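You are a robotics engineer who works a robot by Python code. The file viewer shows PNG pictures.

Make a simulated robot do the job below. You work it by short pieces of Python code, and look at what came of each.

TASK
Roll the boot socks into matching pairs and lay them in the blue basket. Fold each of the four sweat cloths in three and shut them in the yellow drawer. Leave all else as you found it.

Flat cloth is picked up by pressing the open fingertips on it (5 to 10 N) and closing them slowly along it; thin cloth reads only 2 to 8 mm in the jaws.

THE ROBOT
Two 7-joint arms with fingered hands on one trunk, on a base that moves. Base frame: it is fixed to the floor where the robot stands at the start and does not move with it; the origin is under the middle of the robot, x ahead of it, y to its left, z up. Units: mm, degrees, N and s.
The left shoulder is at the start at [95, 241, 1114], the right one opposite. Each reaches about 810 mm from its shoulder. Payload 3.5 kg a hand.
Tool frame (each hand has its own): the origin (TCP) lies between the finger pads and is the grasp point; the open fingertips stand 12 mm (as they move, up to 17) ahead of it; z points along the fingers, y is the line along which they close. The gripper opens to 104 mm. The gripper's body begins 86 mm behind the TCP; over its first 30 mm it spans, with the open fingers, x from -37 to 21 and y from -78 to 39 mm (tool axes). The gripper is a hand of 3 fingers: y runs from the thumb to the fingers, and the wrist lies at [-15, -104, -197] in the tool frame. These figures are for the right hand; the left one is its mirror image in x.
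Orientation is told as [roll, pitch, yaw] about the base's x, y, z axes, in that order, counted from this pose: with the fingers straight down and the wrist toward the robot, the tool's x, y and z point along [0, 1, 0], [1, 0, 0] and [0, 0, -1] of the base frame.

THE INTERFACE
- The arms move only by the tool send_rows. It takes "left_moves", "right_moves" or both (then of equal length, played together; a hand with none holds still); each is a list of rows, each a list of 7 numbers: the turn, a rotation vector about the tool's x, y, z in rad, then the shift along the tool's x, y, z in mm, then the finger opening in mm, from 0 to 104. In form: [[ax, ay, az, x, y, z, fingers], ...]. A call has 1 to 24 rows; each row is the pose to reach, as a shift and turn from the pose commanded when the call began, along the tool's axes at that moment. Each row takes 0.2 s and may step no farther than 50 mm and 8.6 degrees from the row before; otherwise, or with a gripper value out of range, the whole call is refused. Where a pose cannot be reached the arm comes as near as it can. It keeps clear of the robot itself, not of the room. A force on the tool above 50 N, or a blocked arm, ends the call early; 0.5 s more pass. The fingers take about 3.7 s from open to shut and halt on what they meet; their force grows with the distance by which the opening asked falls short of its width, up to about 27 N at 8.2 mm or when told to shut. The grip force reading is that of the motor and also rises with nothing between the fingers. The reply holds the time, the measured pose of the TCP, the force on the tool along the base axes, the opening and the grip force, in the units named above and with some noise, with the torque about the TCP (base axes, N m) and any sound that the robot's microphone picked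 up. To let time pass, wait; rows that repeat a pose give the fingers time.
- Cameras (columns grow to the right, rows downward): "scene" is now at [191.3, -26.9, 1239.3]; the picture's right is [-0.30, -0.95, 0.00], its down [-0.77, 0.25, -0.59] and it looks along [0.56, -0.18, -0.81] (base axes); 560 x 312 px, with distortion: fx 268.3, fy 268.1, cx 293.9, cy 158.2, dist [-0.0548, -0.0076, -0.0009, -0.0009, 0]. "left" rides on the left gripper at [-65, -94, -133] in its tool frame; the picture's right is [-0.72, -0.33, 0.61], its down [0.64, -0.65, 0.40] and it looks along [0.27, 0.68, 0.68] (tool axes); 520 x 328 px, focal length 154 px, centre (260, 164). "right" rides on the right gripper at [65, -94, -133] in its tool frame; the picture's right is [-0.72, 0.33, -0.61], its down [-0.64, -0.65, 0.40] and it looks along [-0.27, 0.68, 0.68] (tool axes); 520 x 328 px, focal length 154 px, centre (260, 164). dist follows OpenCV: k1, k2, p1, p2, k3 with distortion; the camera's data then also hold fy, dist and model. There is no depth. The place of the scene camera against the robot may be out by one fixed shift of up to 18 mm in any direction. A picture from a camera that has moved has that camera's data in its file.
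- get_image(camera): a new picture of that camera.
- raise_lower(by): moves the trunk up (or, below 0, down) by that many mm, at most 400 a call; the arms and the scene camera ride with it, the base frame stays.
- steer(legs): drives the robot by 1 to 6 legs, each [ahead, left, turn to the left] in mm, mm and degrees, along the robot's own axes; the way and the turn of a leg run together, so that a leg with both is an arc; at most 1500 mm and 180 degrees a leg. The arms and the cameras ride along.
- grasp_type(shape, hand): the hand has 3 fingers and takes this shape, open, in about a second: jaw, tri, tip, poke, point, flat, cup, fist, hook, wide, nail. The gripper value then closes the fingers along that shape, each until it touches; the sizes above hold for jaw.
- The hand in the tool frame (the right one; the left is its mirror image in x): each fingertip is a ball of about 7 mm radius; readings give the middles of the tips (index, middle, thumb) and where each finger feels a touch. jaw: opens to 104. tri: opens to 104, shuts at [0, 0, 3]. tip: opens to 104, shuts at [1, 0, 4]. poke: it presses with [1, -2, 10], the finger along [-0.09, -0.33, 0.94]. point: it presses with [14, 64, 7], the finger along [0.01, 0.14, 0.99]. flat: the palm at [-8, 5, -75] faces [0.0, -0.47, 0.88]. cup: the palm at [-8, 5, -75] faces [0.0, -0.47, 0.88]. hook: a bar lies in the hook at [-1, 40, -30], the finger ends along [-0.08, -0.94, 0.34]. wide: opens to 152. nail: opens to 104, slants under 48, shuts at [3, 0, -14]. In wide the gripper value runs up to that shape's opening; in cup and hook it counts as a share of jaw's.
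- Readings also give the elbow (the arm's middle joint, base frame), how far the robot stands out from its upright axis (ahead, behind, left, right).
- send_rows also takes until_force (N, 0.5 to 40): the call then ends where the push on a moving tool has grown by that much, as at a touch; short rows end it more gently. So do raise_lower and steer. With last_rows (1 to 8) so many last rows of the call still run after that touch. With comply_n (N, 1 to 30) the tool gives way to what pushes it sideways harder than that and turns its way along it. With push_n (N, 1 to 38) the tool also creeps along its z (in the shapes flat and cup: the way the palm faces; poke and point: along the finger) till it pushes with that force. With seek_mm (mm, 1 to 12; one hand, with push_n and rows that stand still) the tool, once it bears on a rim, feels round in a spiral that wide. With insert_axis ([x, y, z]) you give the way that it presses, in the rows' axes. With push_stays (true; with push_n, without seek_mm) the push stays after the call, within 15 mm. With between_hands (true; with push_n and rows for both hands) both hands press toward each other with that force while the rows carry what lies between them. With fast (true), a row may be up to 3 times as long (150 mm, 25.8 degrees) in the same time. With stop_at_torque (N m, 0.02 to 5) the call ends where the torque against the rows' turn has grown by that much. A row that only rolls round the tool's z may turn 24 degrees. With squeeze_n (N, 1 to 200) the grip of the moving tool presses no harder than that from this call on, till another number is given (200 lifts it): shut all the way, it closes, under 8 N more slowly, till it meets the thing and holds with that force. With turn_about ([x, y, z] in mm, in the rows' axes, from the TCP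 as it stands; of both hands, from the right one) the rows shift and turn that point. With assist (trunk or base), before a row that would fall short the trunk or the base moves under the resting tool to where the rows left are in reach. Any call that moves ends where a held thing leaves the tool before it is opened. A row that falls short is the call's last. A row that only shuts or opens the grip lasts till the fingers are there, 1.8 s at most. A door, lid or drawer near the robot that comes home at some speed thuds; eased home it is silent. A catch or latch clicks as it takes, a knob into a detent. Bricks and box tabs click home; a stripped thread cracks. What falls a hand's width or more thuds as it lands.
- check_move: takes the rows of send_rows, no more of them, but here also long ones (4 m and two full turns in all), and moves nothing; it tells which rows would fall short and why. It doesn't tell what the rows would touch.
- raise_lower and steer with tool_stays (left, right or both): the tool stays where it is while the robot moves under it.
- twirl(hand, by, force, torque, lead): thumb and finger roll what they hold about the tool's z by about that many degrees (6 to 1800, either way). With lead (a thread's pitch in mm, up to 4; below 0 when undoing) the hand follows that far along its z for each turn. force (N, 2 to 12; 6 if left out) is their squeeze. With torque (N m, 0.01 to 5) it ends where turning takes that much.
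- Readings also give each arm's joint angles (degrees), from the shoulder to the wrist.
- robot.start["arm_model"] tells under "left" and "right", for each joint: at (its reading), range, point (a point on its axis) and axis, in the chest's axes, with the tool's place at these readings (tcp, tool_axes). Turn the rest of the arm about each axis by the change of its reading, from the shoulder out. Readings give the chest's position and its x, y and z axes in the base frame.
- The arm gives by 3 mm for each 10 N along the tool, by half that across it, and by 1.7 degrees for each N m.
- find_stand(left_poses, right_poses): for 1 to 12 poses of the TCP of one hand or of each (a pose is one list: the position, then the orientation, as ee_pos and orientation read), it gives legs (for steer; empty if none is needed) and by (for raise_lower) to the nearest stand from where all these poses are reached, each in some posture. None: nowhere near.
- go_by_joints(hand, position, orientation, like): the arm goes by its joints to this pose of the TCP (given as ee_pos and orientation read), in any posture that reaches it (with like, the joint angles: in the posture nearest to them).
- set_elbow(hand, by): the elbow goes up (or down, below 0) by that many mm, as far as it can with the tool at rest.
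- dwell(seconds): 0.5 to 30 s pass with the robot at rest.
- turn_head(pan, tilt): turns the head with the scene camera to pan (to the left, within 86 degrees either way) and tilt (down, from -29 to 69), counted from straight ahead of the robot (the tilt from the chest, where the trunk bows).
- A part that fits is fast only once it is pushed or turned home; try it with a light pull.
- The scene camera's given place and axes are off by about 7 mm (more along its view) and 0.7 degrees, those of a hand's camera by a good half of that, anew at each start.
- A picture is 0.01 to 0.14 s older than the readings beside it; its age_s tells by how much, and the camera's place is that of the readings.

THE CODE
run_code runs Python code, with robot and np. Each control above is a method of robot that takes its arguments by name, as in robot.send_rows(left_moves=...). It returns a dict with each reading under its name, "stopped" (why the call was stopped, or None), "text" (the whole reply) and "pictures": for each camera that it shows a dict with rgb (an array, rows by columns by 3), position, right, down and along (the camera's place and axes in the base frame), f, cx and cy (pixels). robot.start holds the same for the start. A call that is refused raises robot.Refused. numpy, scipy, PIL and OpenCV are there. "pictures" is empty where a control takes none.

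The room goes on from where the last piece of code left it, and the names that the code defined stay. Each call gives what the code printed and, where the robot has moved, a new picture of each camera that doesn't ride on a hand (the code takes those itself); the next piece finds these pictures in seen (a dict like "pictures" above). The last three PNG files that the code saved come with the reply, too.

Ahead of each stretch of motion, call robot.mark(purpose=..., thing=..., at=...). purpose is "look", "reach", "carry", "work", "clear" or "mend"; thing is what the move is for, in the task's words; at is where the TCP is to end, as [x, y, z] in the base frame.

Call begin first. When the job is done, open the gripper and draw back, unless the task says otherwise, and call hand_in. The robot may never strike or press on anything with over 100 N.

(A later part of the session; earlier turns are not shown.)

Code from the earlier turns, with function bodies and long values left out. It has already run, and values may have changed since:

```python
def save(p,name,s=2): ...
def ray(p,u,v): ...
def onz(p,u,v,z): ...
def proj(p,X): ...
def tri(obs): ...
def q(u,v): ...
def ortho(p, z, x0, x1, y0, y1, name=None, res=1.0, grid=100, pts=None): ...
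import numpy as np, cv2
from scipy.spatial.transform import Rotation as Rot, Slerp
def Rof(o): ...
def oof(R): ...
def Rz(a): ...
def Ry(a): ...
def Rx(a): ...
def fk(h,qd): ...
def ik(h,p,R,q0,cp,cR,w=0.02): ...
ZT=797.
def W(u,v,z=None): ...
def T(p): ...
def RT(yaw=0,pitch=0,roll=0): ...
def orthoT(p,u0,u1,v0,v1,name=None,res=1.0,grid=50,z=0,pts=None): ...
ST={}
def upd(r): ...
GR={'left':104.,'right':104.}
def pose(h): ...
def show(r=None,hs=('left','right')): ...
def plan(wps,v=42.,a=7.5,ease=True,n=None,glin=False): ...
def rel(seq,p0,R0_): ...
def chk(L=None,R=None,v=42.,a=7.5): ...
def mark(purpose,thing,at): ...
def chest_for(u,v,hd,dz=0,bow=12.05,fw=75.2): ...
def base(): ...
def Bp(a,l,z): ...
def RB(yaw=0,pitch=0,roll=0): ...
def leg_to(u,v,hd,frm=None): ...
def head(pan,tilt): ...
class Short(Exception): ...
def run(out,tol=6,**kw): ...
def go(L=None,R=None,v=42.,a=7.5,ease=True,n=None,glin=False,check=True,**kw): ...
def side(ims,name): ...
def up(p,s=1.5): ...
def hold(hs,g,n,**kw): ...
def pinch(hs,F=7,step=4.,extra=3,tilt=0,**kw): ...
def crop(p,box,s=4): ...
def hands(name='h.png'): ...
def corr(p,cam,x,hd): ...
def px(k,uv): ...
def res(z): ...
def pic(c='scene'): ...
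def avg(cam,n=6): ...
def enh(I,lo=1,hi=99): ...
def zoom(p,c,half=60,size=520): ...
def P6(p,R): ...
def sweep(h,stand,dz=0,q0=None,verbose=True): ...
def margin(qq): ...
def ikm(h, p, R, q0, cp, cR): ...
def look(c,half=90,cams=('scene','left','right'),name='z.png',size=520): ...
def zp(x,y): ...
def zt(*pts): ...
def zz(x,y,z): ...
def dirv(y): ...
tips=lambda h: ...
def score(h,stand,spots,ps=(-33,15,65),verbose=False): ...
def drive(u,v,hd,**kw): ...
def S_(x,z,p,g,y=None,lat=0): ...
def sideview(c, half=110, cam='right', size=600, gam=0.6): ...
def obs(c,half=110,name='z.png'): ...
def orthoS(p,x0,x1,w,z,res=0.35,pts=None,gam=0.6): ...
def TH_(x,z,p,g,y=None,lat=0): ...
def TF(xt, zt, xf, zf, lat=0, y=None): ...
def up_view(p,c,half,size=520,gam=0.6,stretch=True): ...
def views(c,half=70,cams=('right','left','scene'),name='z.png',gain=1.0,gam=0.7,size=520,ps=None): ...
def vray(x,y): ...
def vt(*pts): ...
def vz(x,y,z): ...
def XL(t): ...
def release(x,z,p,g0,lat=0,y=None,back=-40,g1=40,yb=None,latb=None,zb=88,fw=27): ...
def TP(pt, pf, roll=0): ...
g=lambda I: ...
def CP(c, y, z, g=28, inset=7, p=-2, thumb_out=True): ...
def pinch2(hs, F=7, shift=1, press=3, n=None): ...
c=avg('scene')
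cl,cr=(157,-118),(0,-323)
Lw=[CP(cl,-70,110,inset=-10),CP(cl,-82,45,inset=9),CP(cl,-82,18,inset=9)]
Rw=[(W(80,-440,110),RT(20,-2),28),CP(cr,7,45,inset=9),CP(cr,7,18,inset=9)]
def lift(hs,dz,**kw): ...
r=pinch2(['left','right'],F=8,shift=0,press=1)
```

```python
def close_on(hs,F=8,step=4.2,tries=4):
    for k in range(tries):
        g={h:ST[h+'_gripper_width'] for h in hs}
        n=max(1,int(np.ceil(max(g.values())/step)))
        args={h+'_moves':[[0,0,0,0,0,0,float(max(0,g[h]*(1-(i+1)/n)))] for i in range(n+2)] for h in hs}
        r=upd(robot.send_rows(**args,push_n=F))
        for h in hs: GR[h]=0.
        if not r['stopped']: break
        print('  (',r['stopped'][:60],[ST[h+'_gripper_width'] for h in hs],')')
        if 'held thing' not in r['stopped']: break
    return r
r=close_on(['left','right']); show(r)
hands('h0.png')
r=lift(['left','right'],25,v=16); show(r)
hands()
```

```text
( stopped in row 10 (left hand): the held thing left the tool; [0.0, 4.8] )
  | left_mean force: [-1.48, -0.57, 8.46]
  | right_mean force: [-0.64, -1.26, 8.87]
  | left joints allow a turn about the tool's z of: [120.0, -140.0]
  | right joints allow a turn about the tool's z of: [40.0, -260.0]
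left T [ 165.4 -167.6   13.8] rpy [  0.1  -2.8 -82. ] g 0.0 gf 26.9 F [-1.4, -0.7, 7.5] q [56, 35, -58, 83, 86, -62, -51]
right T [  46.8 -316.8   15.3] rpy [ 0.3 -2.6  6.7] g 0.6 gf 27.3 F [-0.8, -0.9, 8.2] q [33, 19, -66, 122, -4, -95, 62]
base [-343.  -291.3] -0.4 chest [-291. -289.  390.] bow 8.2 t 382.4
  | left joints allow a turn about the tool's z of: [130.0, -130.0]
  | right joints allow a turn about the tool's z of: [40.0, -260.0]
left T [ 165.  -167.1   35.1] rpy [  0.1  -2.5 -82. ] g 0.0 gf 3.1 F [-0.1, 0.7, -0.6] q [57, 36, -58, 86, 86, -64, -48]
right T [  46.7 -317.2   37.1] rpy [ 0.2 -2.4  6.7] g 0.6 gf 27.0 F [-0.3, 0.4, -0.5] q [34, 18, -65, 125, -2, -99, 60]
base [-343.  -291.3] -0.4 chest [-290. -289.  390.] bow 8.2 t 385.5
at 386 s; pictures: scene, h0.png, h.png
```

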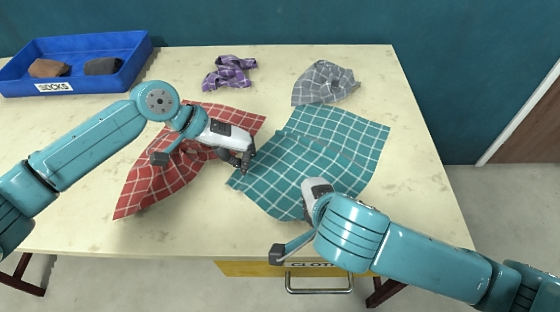

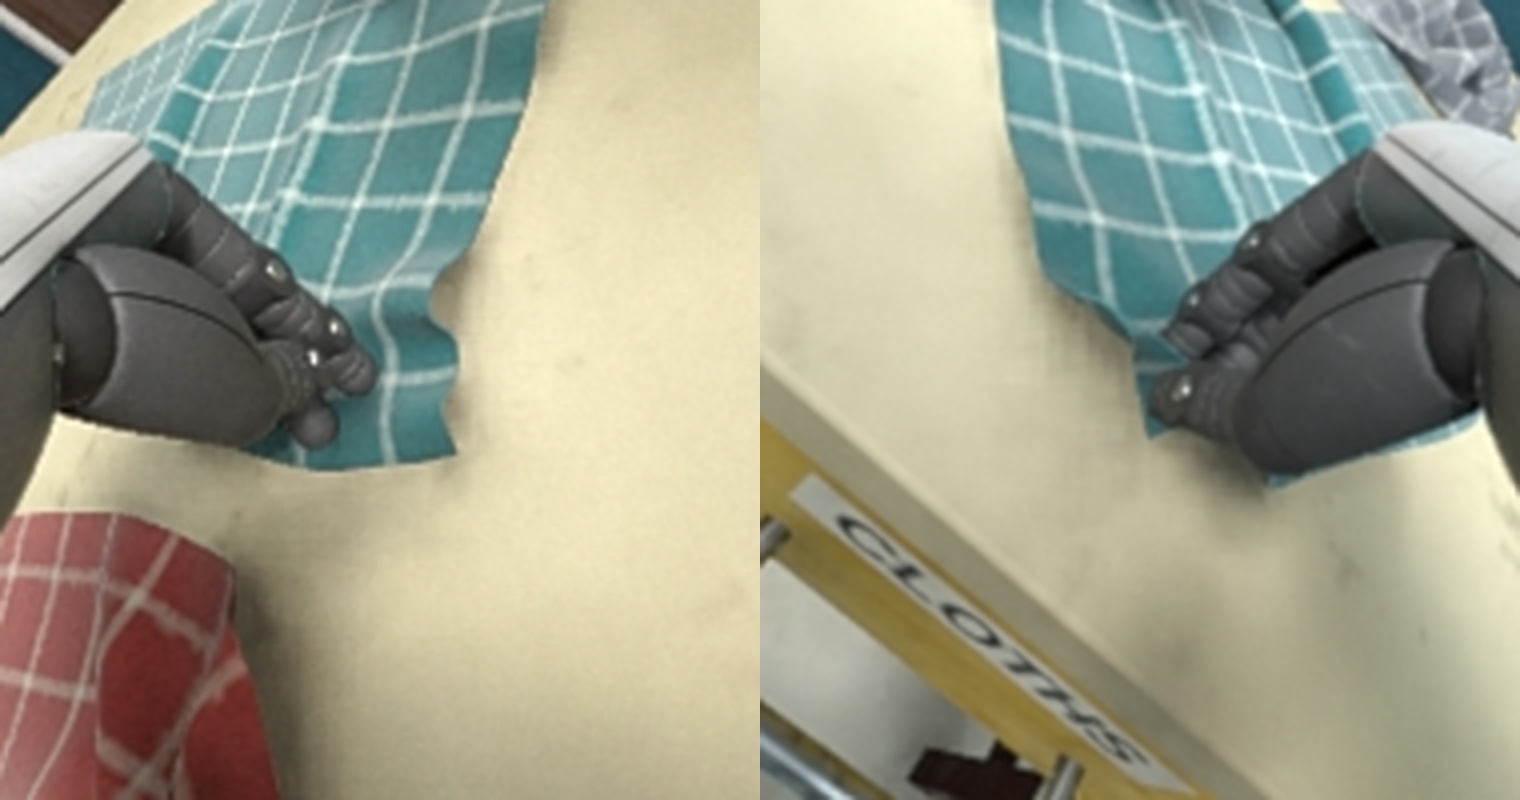

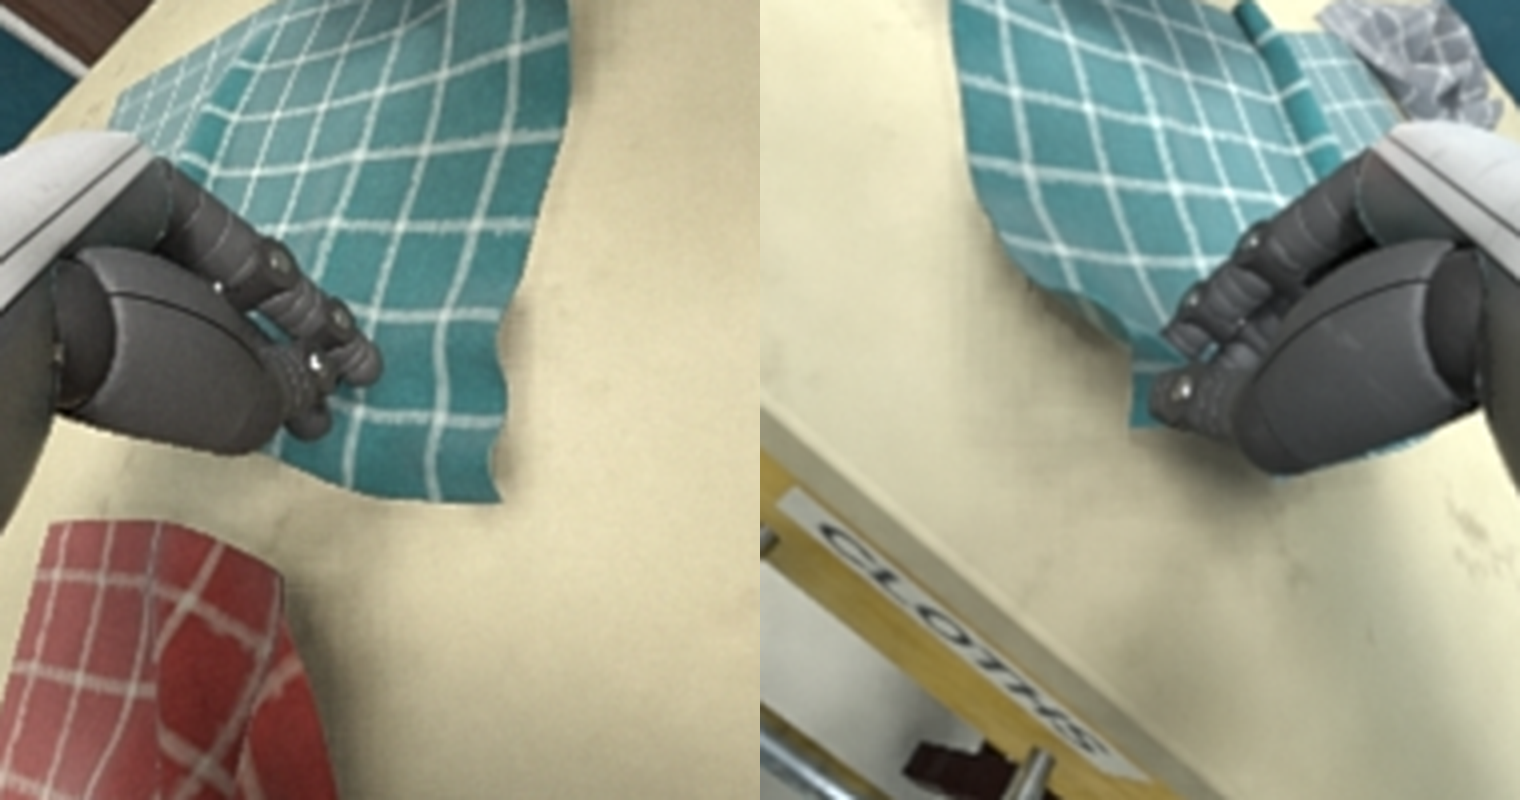

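```python
a=avg('left'); cl=T(onz(a,180+502/4-.5,100+500/4-.5,ZT+5))[:2]; print(cl)
orthoT(a,100,240,-240,-80,'o1.png',z=5,res=0.3,grid=20)
r=go([CP(cl,-80,34,g=54,inset=17)],n=9,ease=False)
r=go([CP(cl,-80,18,g=54,inset=17)],n=2,ease=False)
r=hold(['left'],54,4,push_n=8); show(r,['left'])
hands('h0.png')
r=close_on(['left']); show(r,['left'])
r=go([(pose('left')[0]+[0,0,25],pose('left')[1],0)],v=16); show(r,['left'])
hands()
```

```text
[ 144.  -130.4]
  | left_mean force: [-0.64, 0.2, 6.68]
  | right_mean force: [-0.29, 0.21, -0.43]
  | left joints allow a turn about the tool's z of: [130.0, -150.0]
left T [ 153.6 -182.1   15.3] rpy [  0.   -1.5 -79.8] g 53.7 gf 0.0 F [-0.3, 0.6, 7.8] q [55, 35, -59, 88, 81, -61, -43]
base [-343.  -291.3] -0.4 chest [-291. -289.  390.] bow 8.2 t 389.8
  | left_mean force: [-0.35, 0.71, 7.26]
  | right_mean force: [-0.22, 0.35, -0.44]
  | left joints allow a turn about the tool's z of: [130.0, -150.0]
left T [ 153.3 -182.6   10.5] rpy [ -0.1  -2.  -79.9] g 2.1 gf 26.9 F [0.0, -0.7, 3.3] q [55, 35, -59, 88, 81, -60, -44]
base [-343.  -291.3] -0.4 chest [-291. -289.  390.] bow 8.2 t 395.3
STOPPED: stopped in row 1 (left hand): the held thing left the tool; the commanded pose is now the measured one
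  | left joints allow a turn about the tool's z of: [130.0, -130.0]
  | stopped in row 1 (left hand): the held thing left the tool; the commanded pose is now the measured one
left T [ 152.6 -182.5   14.8] rpy [ -0.2  -1.9 -79.9] g 0.6 gf 27.0 F [-0.3, 0.5, -0.5] q [55, 35, -59, 88, 81, -61, -43]
right T [  46.6 -317.2   37. ] rpy [ 0.2 -2.4  6.7] g 0.3 gf 27.5 F [0.0, 0.2, -0.6] q [34, 18, -65, 125, -2, -99, 60]
base [-343.  -291.3] -0.4 chest [-290. -289.  390.] bow 8.2 t 396.3
Traceback (most recent call last):
  File "code91", line 9, in <module>
    r=go([(pose('left')[0]+[0,0,25],pose('left')[1],0)],v=16); show(r,['left'])
  File "code7", line 28, in go
    return run(out,**kw)
  File "code7", line 14, in run
    show(r); raise Short('move ended early')
             ^^^^^^^^^^^^^^^^^^^^^^^^^^^^^^^
Short: move ended early
at 396 s; pictures: scene, o1.png, h0.png
```

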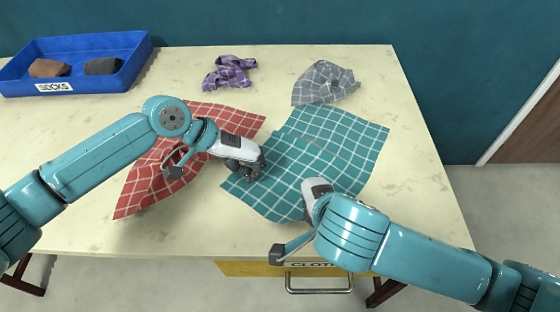

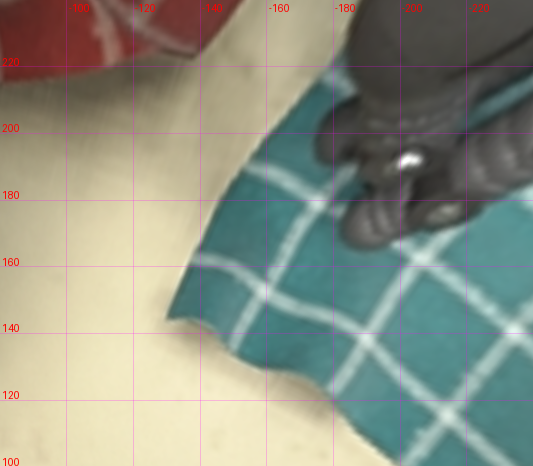

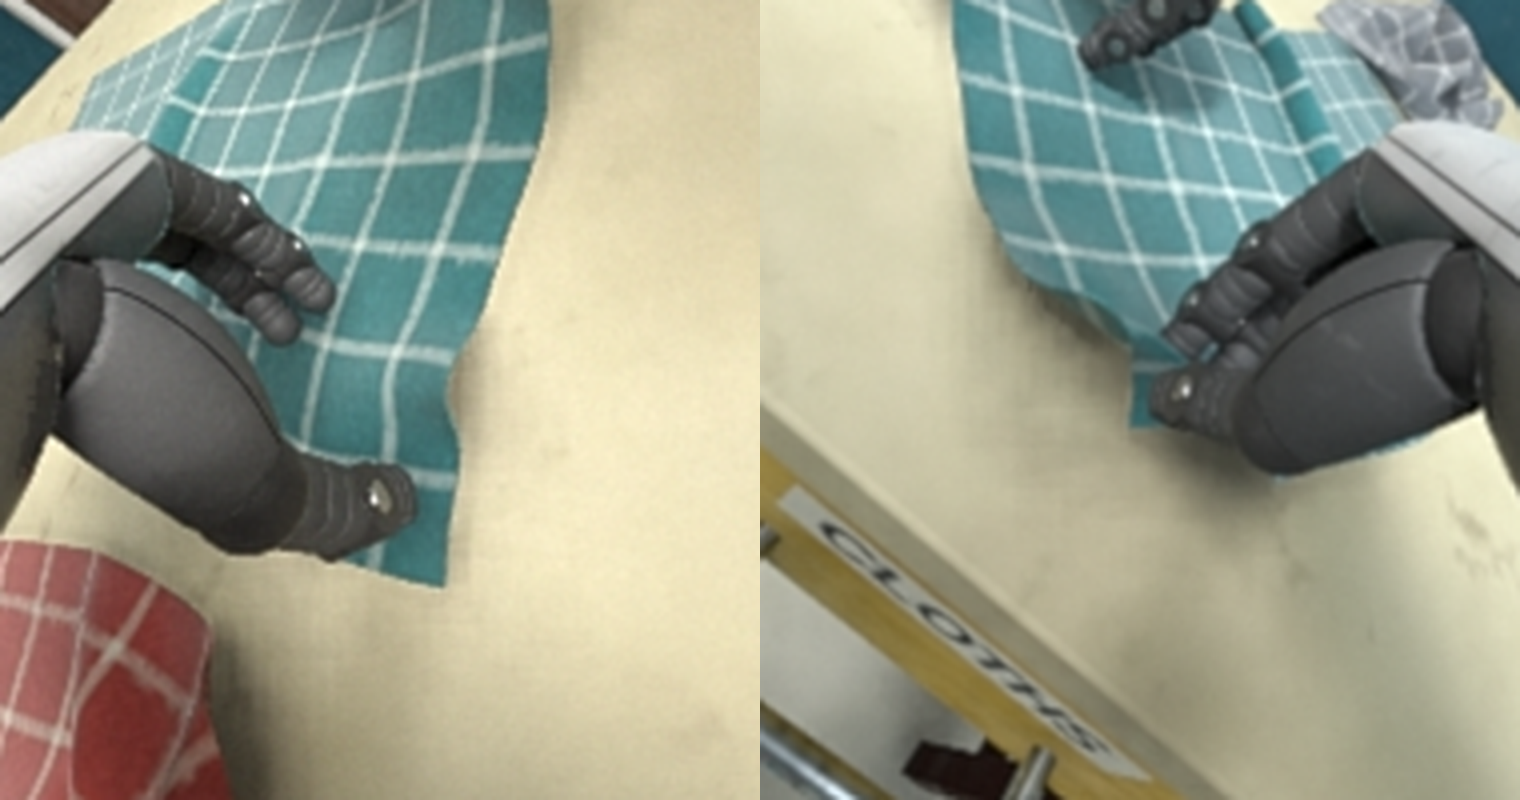

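```python
hands(); print(ST['left_fingertips'],ST['right_fingertips'])
c=avg('scene'); orthoT(c,-60,460,-620,-50,'o1.png',z=5,res=0.6)
```

```text
[[-7.2, -2.7, -1.4], [11.1, 0.7, -0.2], [-0.1, 14.5, -6.0]] [[7.3, 7.5, 4.4], [-11.1, 8.6, 3.8], [1.3, -6.2, 2.0]]
at 396 s; pictures: h.png, o1.png
```

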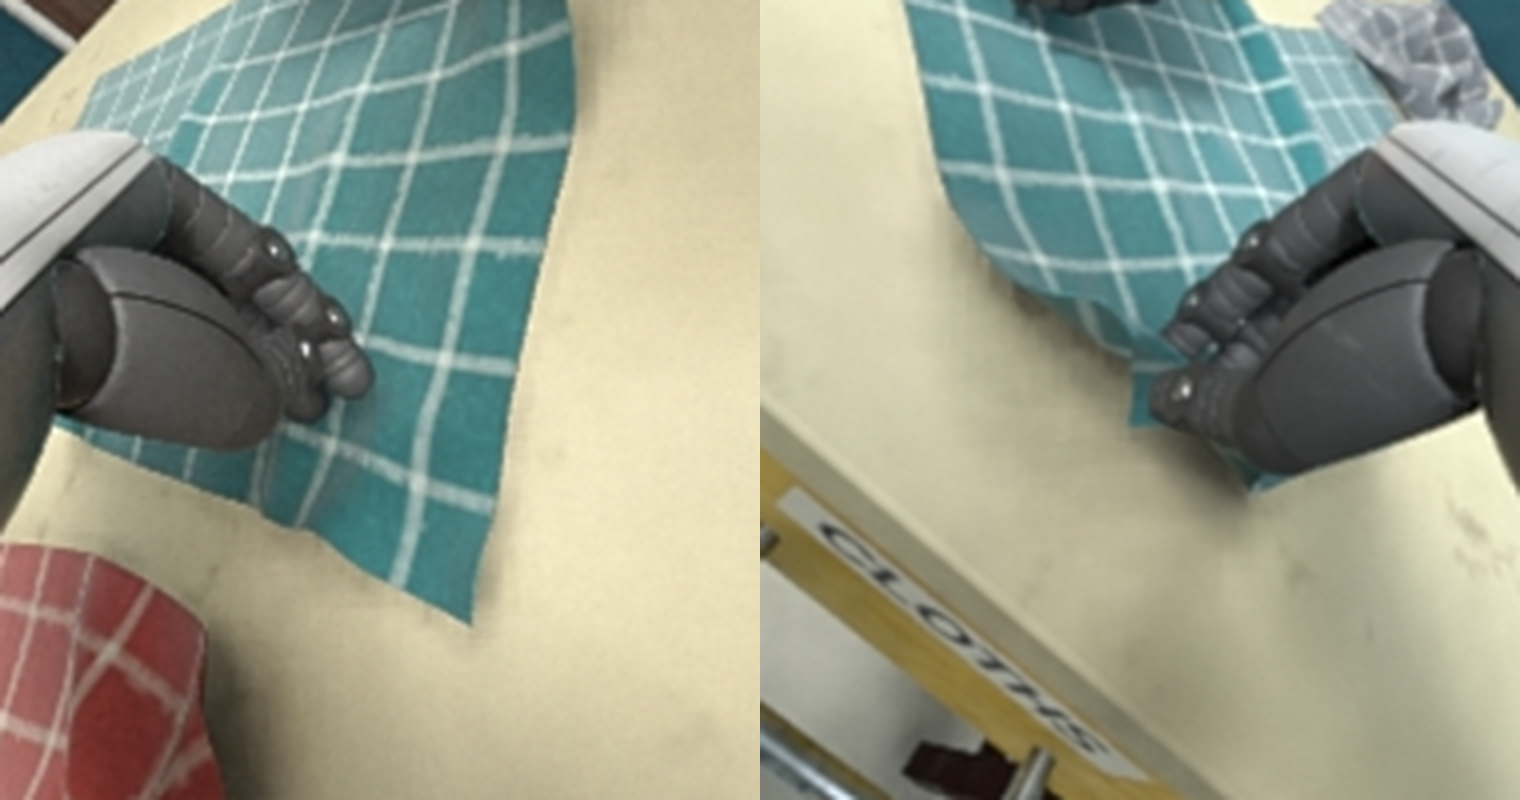

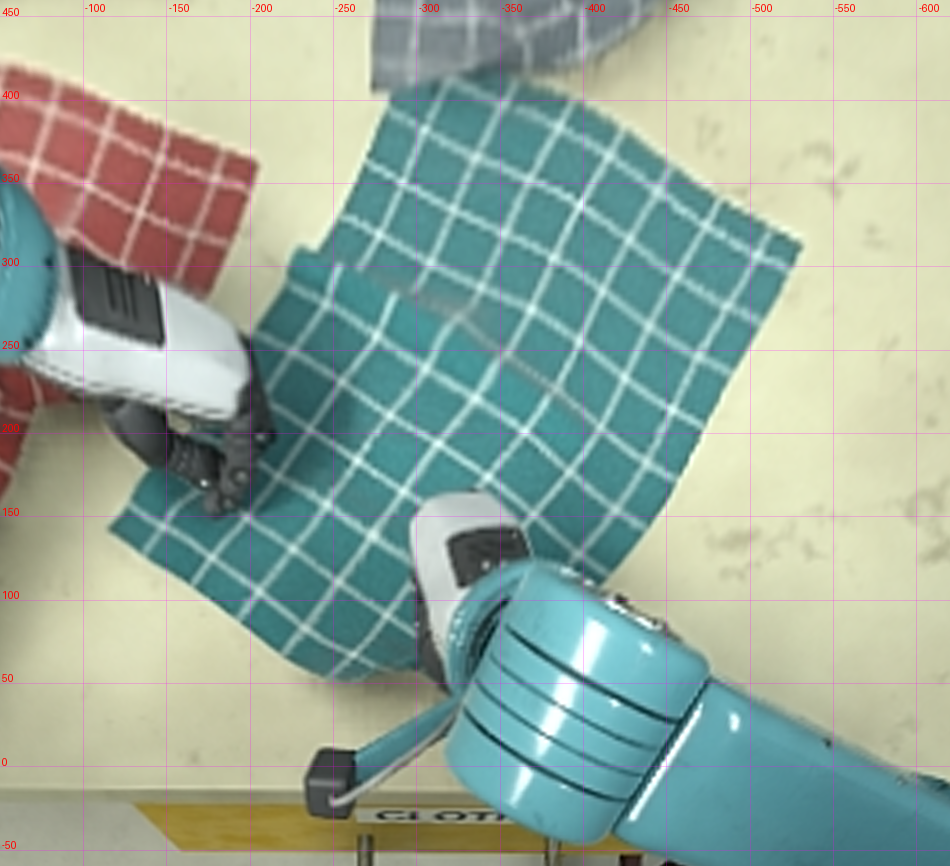

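```python
GR['left']=0; GR['right']=0
a=avg('left'); cl=T(onz(a,180+472/4-.5,100+624/4-.5,ZT+5))[:2]; print(cl)
r=go([(pose('left')[0]+[0,0,16],pose('left')[1],20),CP(cl,-80,32,g=56,inset=16,p=-4)],n=10,ease=False)
Z={h:(np.array(ST[h+'_force']),np.array(ST[h+'_ft_torque'])) for h in('left','right')}
def cop(h):
    F=np.array(ST[h+'_force'])-Z[h][0]; M=np.array(ST[h+'_ft_torque'])-Z[h][1]; R=pose(h)[1]
    F=R.T@F; M=R.T@M*1000   # contact about 11 mm ahead of the TCP
    return round((M[0]+11*F[1])/F[2],1),round((11*F[0]-M[1])/F[2],1),F.round(1)
r=go([CP(cl,-80,19,g=56,inset=16,p=-4)],n=2,ease=False)
r=hold(['left'],56,4,push_n=8); show(r,['left']); print(cop('left'),ST['left_fingertips'])
hands('h0.png')
```

```text
[ 139.6 -118.7]
  | left_mean force: [-0.94, 1.01, 6.11]
  | left_touch: [-, -, [-4.1, -40.7, 12.0]]
  | right_mean force: [-0.21, 0.24, -0.37]
  | left joints allow a turn about the tool's z of: [140.0, -150.0]
left T [ 149.  -170.7   16.9] rpy [ -0.   -3.8 -79.8] g 56.4 gf 0.0 F [-1.4, 1.5, 8.7] q [53, 37, -57, 90, 83, -60, -46]
base [-343.  -291.3] -0.4 chest [-291. -289.  390.] bow 8.2 t 400.6
(np.float64(-34.7), np.float64(-2.7), array([-0.5, -0.4, -8.8])) [[-5.6, 35.3, 3.8], [11.4, 34.5, 3.8], [0.0, -35.9, 2.9]]
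at 401 s; pictures: scene, h0.png
```

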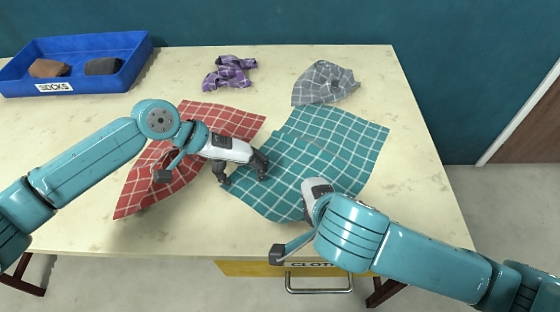

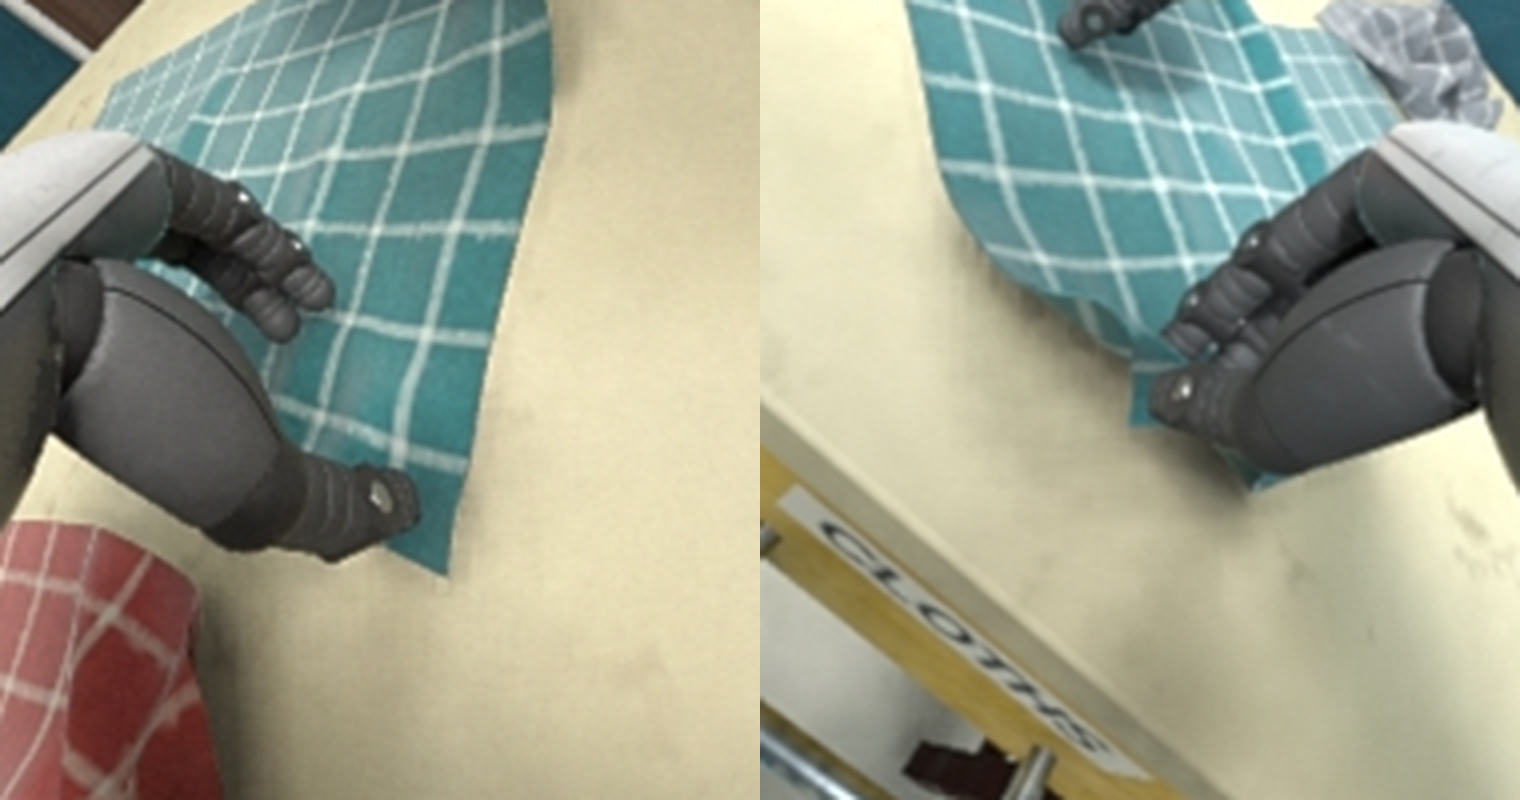

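```python
def tilt(h,deg,g,F=8,n=3):
    r=upd(robot.send_rows(**{h+'_moves':[[float(np.radians(deg)),0,0,0,0,0,float(g)]]*n},push_n=F)); return r
r=tilt('left',1.8,56); show(r,['left']); print(cop('left'),ST['left_fingertips'])
```

```text
| left_mean force: [-0.93, 0.93, 5.87]
  | left_touch: [-, -, [-3.8, -39.4, 11.9]]
  | right_mean force: [-0.21, 0.22, -0.36]
  | left joints allow a turn about the tool's z of: [140.0, -150.0]
left T [ 148.9 -170.9   15.7] rpy [  0.2  -2.  -80. ] g 56.1 gf 0.1 F [-1.2, 1.2, 5.6] q [54, 37, -58, 90, 82, -61, -44]
base [-343.  -291.3] -0.4 chest [-291. -289.  390.] bow 8.2 t 401.4
(np.float64(-37.8), np.float64(-4.1), array([-0.3, -0.5, -5.7])) [[-5.6, 35.3, 3.8], [11.4, 34.5, 3.8], [0.0, -35.9, 2.9]]
at 401 s; pictures: scene
```

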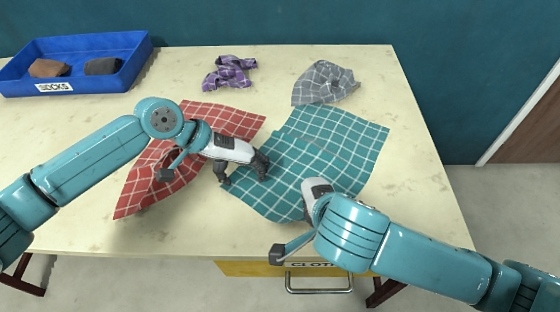

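```python
r=tilt('left',2.2,56,n=4); show(r,['left']); print(cop('left'),ST['left_fingertips'])
a=avg('left'); I=orthoT(a,100,240,-240,-80,None,z=5,res=0.25,grid=20,pts=tips('left')); side([I,crop(a,(220,140,330,260),5)],'o1.png')
```

```text
| left_mean force: [-1.12, 0.66, 6.2]
  | left_touch: [-, -, [-3.8, -39.8, 11.7]]
  | right_mean force: [-0.18, 0.22, -0.34]
  | left joints allow a turn about the tool's z of: [130.0, -150.0]
left T [ 149.  -170.9   14.9] rpy [  0.3  -0.3 -79.8] g 56.7 gf 0.1 F [-1.7, 0.2, 7.8] q [55, 36, -59, 90, 80, -62, -42]
base [-343.  -291.3] -0.4 chest [-291. -289.  390.] bow 8.2 t 402.4
(np.float64(-35.9), np.float64(2.1), array([-0.9,  0.3, -7.9])) [[-5.6, 35.3, 3.8], [11.4, 34.5, 3.8], [0.0, -35.9, 2.9]]
at 402 s; pictures: scene, o1.png
```

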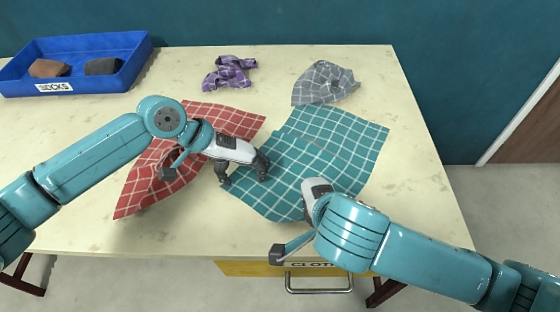

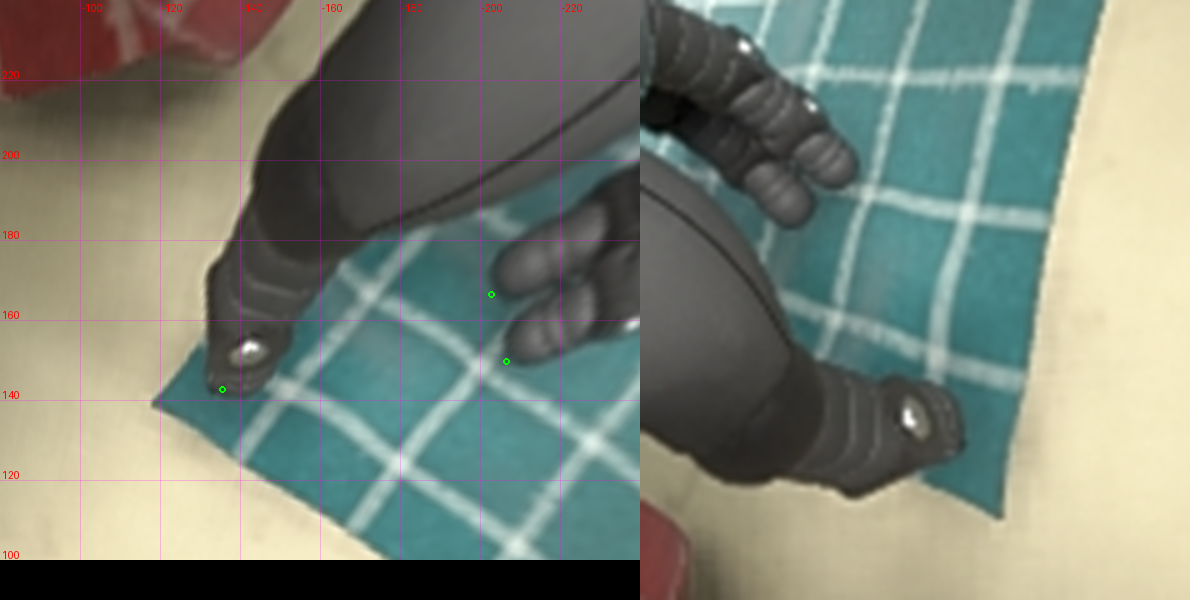

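```python
def CP2(h,c,y,z,g=56,inset=4,p=-1):
    # the thumb's lowest point over the point `inset` inside c
    R=RT(y,p); q=np.array([-2.5 if h=='left' else 2.5,-(g/2+10.5),11.5]); P=W(*(np.array(c)+inset*dirv(y)),0)-R@q; P[2]=ZT+z
    return (P,R,g)
r=go([(pose('left')[0]+[0,0,10],pose('left')[1],56),CP2('left',cl,-80,27),CP2('left',cl,-80,20)],v=10,ease=False)
r=hold(['left'],56,4,push_n=8); show(r,['left']); print(cop('left'),ST['left_fingertips'])
hands('h0.png')
```

```text
| left_mean force: [-0.92, 0.17, 7.21]
  | right_mean force: [-0.48, 0.11, -0.21]
  | left joints allow a turn about the tool's z of: [130.0, -150.0]
left T [ 149.4 -160.4   15.3] rpy [ -0.2  -0.7 -80.3] g 58.5 gf 5.5 F [-1.9, 0.3, 10.2] q [54, 37, -58, 89, 82, -62, -45]
base [-343.  -291.3] -0.4 chest [-291. -289.  390.] bow 8.2 t 404.7
(np.float64(-49.0), np.float64(-1.1), array([ -1.1,   0.3, -10.3])) [[-5.6, 35.3, 3.8], [9.8, 34.6, 3.8], [0.0, -37.1, 4.5]]
at 405 s; pictures: scene, h0.png
```

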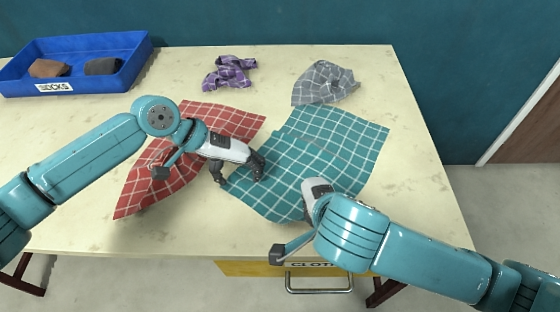

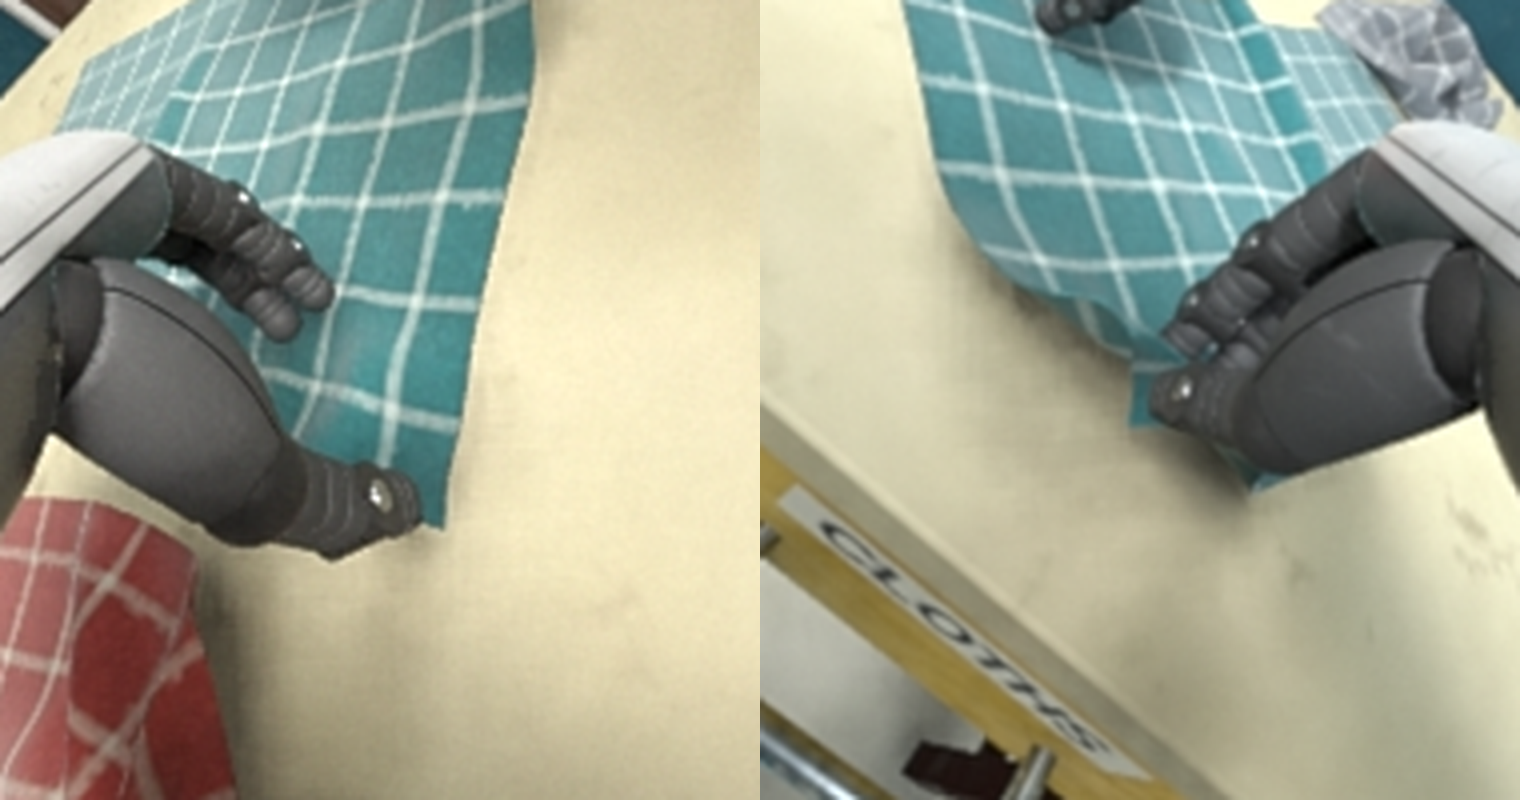

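```python
a=avg('left'); p1=onz(a,180+445/4-.5,100+528/4-.5,ZT+4); p2=onz(a,180+418/4-.5,100+537/4-.5,ZT+4)
P,R=pose('left'); print('corner in tool axes now',R.T@(p1-P),'wanted',R.T@(p2-P))
d=p1-p2; R2=RT(-80,0.5)
r=go([(P+[0,0,10],R,56),(P+d+[0,0,11],R2,56),(P+d+[0,0,5],R2,56)],v=8,ease=False)
r=hold(['left'],56,4,push_n=8); show(r,['left']); print(cop('left'),ST['left_fingertips'])
r=upd(robot.send_rows(left_moves=[[0,0,0,0,0,0,float(g)] for g in (52,48,44,40,36,32,28)],push_n=8)); GR['left']=28; show(r,['left']); print(cop('left'),ST['left_fingertips'])
hands('h0.png')
```

```text
corner in tool axes now [ -4.6 -44.2  10.8] wanted [  3.1 -42.3  10.8]
STOPPED: stopped in row 4 (left hand): the held thing left the tool; the commanded pose is now the measured one
  | left joints allow a turn about the tool's z of: [140.0, -140.0]
  | stopped in row 4 (left hand): the held thing left the tool; the commanded pose is now the measured one
left T [ 141.1 -159.4   20.7] rpy [ -0.1   0.5 -79.8] g 52.8 gf 0.0 F [-0.4, 0.4, 0.2] q [54, 39, -58, 93, 80, -63, -41]
right T [  46.6 -317.2   37.1] rpy [ 0.2 -2.4  6.7] g 0.3 gf 26.8 F [-0.6, -0.1, 0.0] q [34, 18, -65, 125, -2, -99, 60]
base [-343.  -291.3] -0.4 chest [-291. -289.  390.] bow 8.2 t 405.7
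Traceback (most recent call last):
  File "code97", line 5, in <module>
    r=go([(P+[0,0,10],R,56),(P+d+[0,0,11],R2,56),(P+d+[0,0,5],R2,56)],v=8,ease=False)
  File "code7", line 28, in go
    return run(out,**kw)
  File "code7", line 14, in run
    show(r); raise Short('move ended early')
             ^^^^^^^^^^^^^^^^^^^^^^^^^^^^^^^
Short: move ended early
at 406 s; pictures: scene
```

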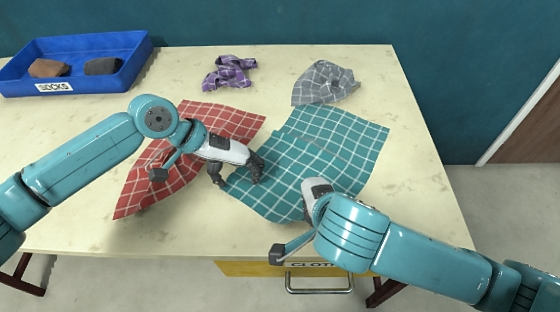

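```python
import re
def run(out,tol=6,resume=None,**kw):
    hs=list(out); N=len(out[hs[0]]); ref={h:pose(h) for h in hs}; i=0
    while i<N:
        nch=int(np.ceil((N-i)/24)); sz=int(np.ceil((N-i)/nch))
        args={h+'_moves':rel(out[h][i:i+sz],*ref[h]) for h in hs}
        r=upd(robot.send_rows(**args,**kw))
        for h in hs:
            l=out[h][min(N,i+sz)-1]; ref[h]=l[:2]; GR[h]=float(l[2])
        if r['stopped'] and 'held thing left' in r['stopped']:
            m=re.search(r'row (\d+) \((\w+) hand',r['stopped']); k=int(m.group(1)); hh=m.group(2)
            if resume or (resume is None and hh in hs and out[hh][i+k-1][2]>8):
                print('  (resumed after:',r['stopped'][:70],')'); i=min(i+k-1,N-1) if k>1 else i+1
                ref={h:pose(h) for h in hs}
                if i<N:
                    # keep the first step within the limits
                    while i>0 and max(np.linalg.norm(out[h][i][0]-ref[h][0])/49 for h in hs)>1 or i>0 and max(np.degrees(Rot.from_matrix(out[h][i][1]@ref[h][1].T).magnitude()) for h in hs)>8.4: i-=1
                continue
        soft=any(k in kw for k in('until_force','push_n','comply_n'))
        if 'out of reach' in r['text'] or (r['stopped'] and (not soft or 'held thing' in r['stopped'])):
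            show(r); raise Short('move ended early')
        if r['stopped']: break
        if not soft and any(np.linalg.norm(pose(h)[0]-ref[h][0])>tol for h in hs):
            show(r); raise Short('pose not reached')
        i+=sz
    return r
Z={h:(np.array(ST[h+'_force']),np.array(ST[h+'_ft_torque'])) for h in('left','right')}
r=hold(['left'],53,4,push_n=8); show(r,['left']); print(cop('left'),ST['left_fingertips'])
r=upd(robot.send_rows(left_moves=[[0,0,0,0,0,0,float(g)] for g in (49,45,41,37,33,29,25)],push_n=8)); GR['left']=25; show(r,['left']); print(cop('left'),ST['left_fingertips'])
hands('h0.png')
```

```text
| left_mean force: [-0.67, 0.36, 3.36]
  | right_mean force: [-0.49, -0.01, 0.0]
  | left joints allow a turn about the tool's z of: [140.0, -130.0]
left T [ 141.6 -160.2   14.9] rpy [  0.    0.2 -79.8] g 53.7 gf 0.1 F [-1.1, 0.8, 9.7] q [54, 38, -58, 92, 80, -62, -42]
base [-343.  -291.3] -0.4 chest [-291. -289.  391.] bow 8.2 t 406.7
(np.float64(-11.4), np.float64(-5.9), array([-0.7, -0.5, -9.5])) [[-6.1, 32.8, 4.2], [9.9, 32.9, 5.2], [-0.2, -35.5, 2.3]]
  | left_mean force: [-0.87, -0.44, 7.44]
  | right_mean force: [-0.27, 0.26, 0.03]
  | left joints allow a turn about the tool's z of: [140.0, -130.0]
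left T [ 141.6 -160.5   13.1] rpy [  0.    0.1 -79.8] g 20.1 gf 3.9 F [-1.2, -0.2, 4.2] q [53, 38, -58, 92, 80, -62, -42]
base [-343.  -291.3] -0.4 chest [-291. -289.  390.] bow 8.2 t 411.2
(np.float64(49.7), np.float64(21.8), array([-0.8,  0.5, -4. ])) [[-5.6, 11.2, 1.4], [10.9, 14.8, 2.3], [-0.9, -7.2, -0.8]]
at 412 s; pictures: scene, h0.png
```

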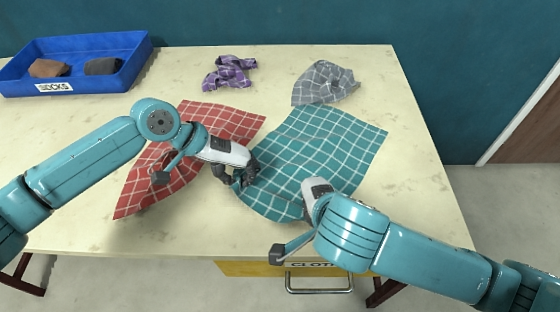

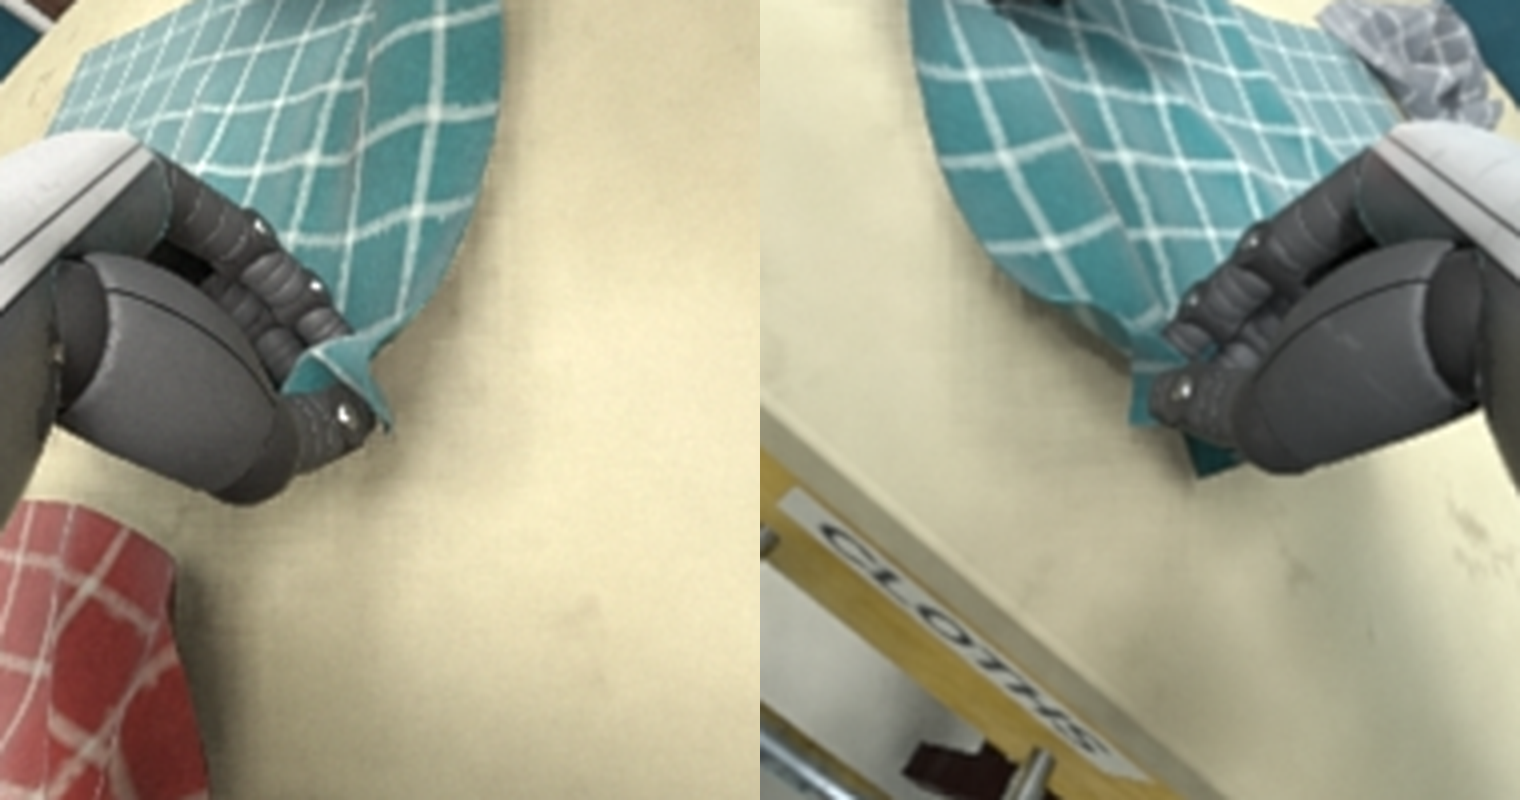

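```python
r=upd(robot.send_rows(left_moves=[[0,0,0,0,0,0,float(g)] for g in (15,10,5,0,0)],squeeze_n=15)); GR['left']=0; show(r,['left']); print(ST['left_fingertips'])
r=go([(pose('left')[0]+[0,0,26],pose('left')[1],0)],v=14,resume=True); show(r); print(ST['left_fingertips'])
hands()
c=avg('scene'); orthoT(c,-60,460,-620,-50,'o1.png',z=5,res=0.6)
```

```text
| left_mean force: [-0.94, -0.44, 5.69]
  | right_mean force: [0.19, 0.65, -0.19]
  | left joints allow a turn about the tool's z of: [140.0, -130.0]
left T [ 141.7 -160.6   13.8] rpy [ -0.1   0.1 -79.8] g 9.6 gf 15.1 F [0.2, -0.1, 6.4] q [54, 38, -58, 92, 80, -62, -42]
base [-343.  -291.3] -0.4 chest [-291. -289.  390.] bow 8.2 t 413.2
[[-6.0, 10.7, 2.7], [11.0, 9.0, 2.2], [-0.9, -3.7, 0.1]]
  | left joints allow a turn about the tool's z of: [140.0, -120.0]
left T [ 141.1 -159.7   36.2] rpy [ -0.1   0.5 -79.8] g 7.8 gf 14.9 F [-0.7, -1.1, -0.2] q [55, 39, -57, 94, 81, -65, -39]
right T [  46.7 -317.2   37. ] rpy [ 0.2 -2.4  6.7] g 0.3 gf 27.2 F [0.1, 0.2, 0.0] q [34, 18, -65, 125, -2, -99, 60]
base [-343.  -291.3] -0.4 chest [-290. -289.  390.] bow 8.2 t 414.4
[[-6.5, 10.1, 2.3], [11.0, 8.0, 2.7], [-1.6, -4.5, 0.7]]
at 414 s; pictures: scene, h.png, o1.png
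```

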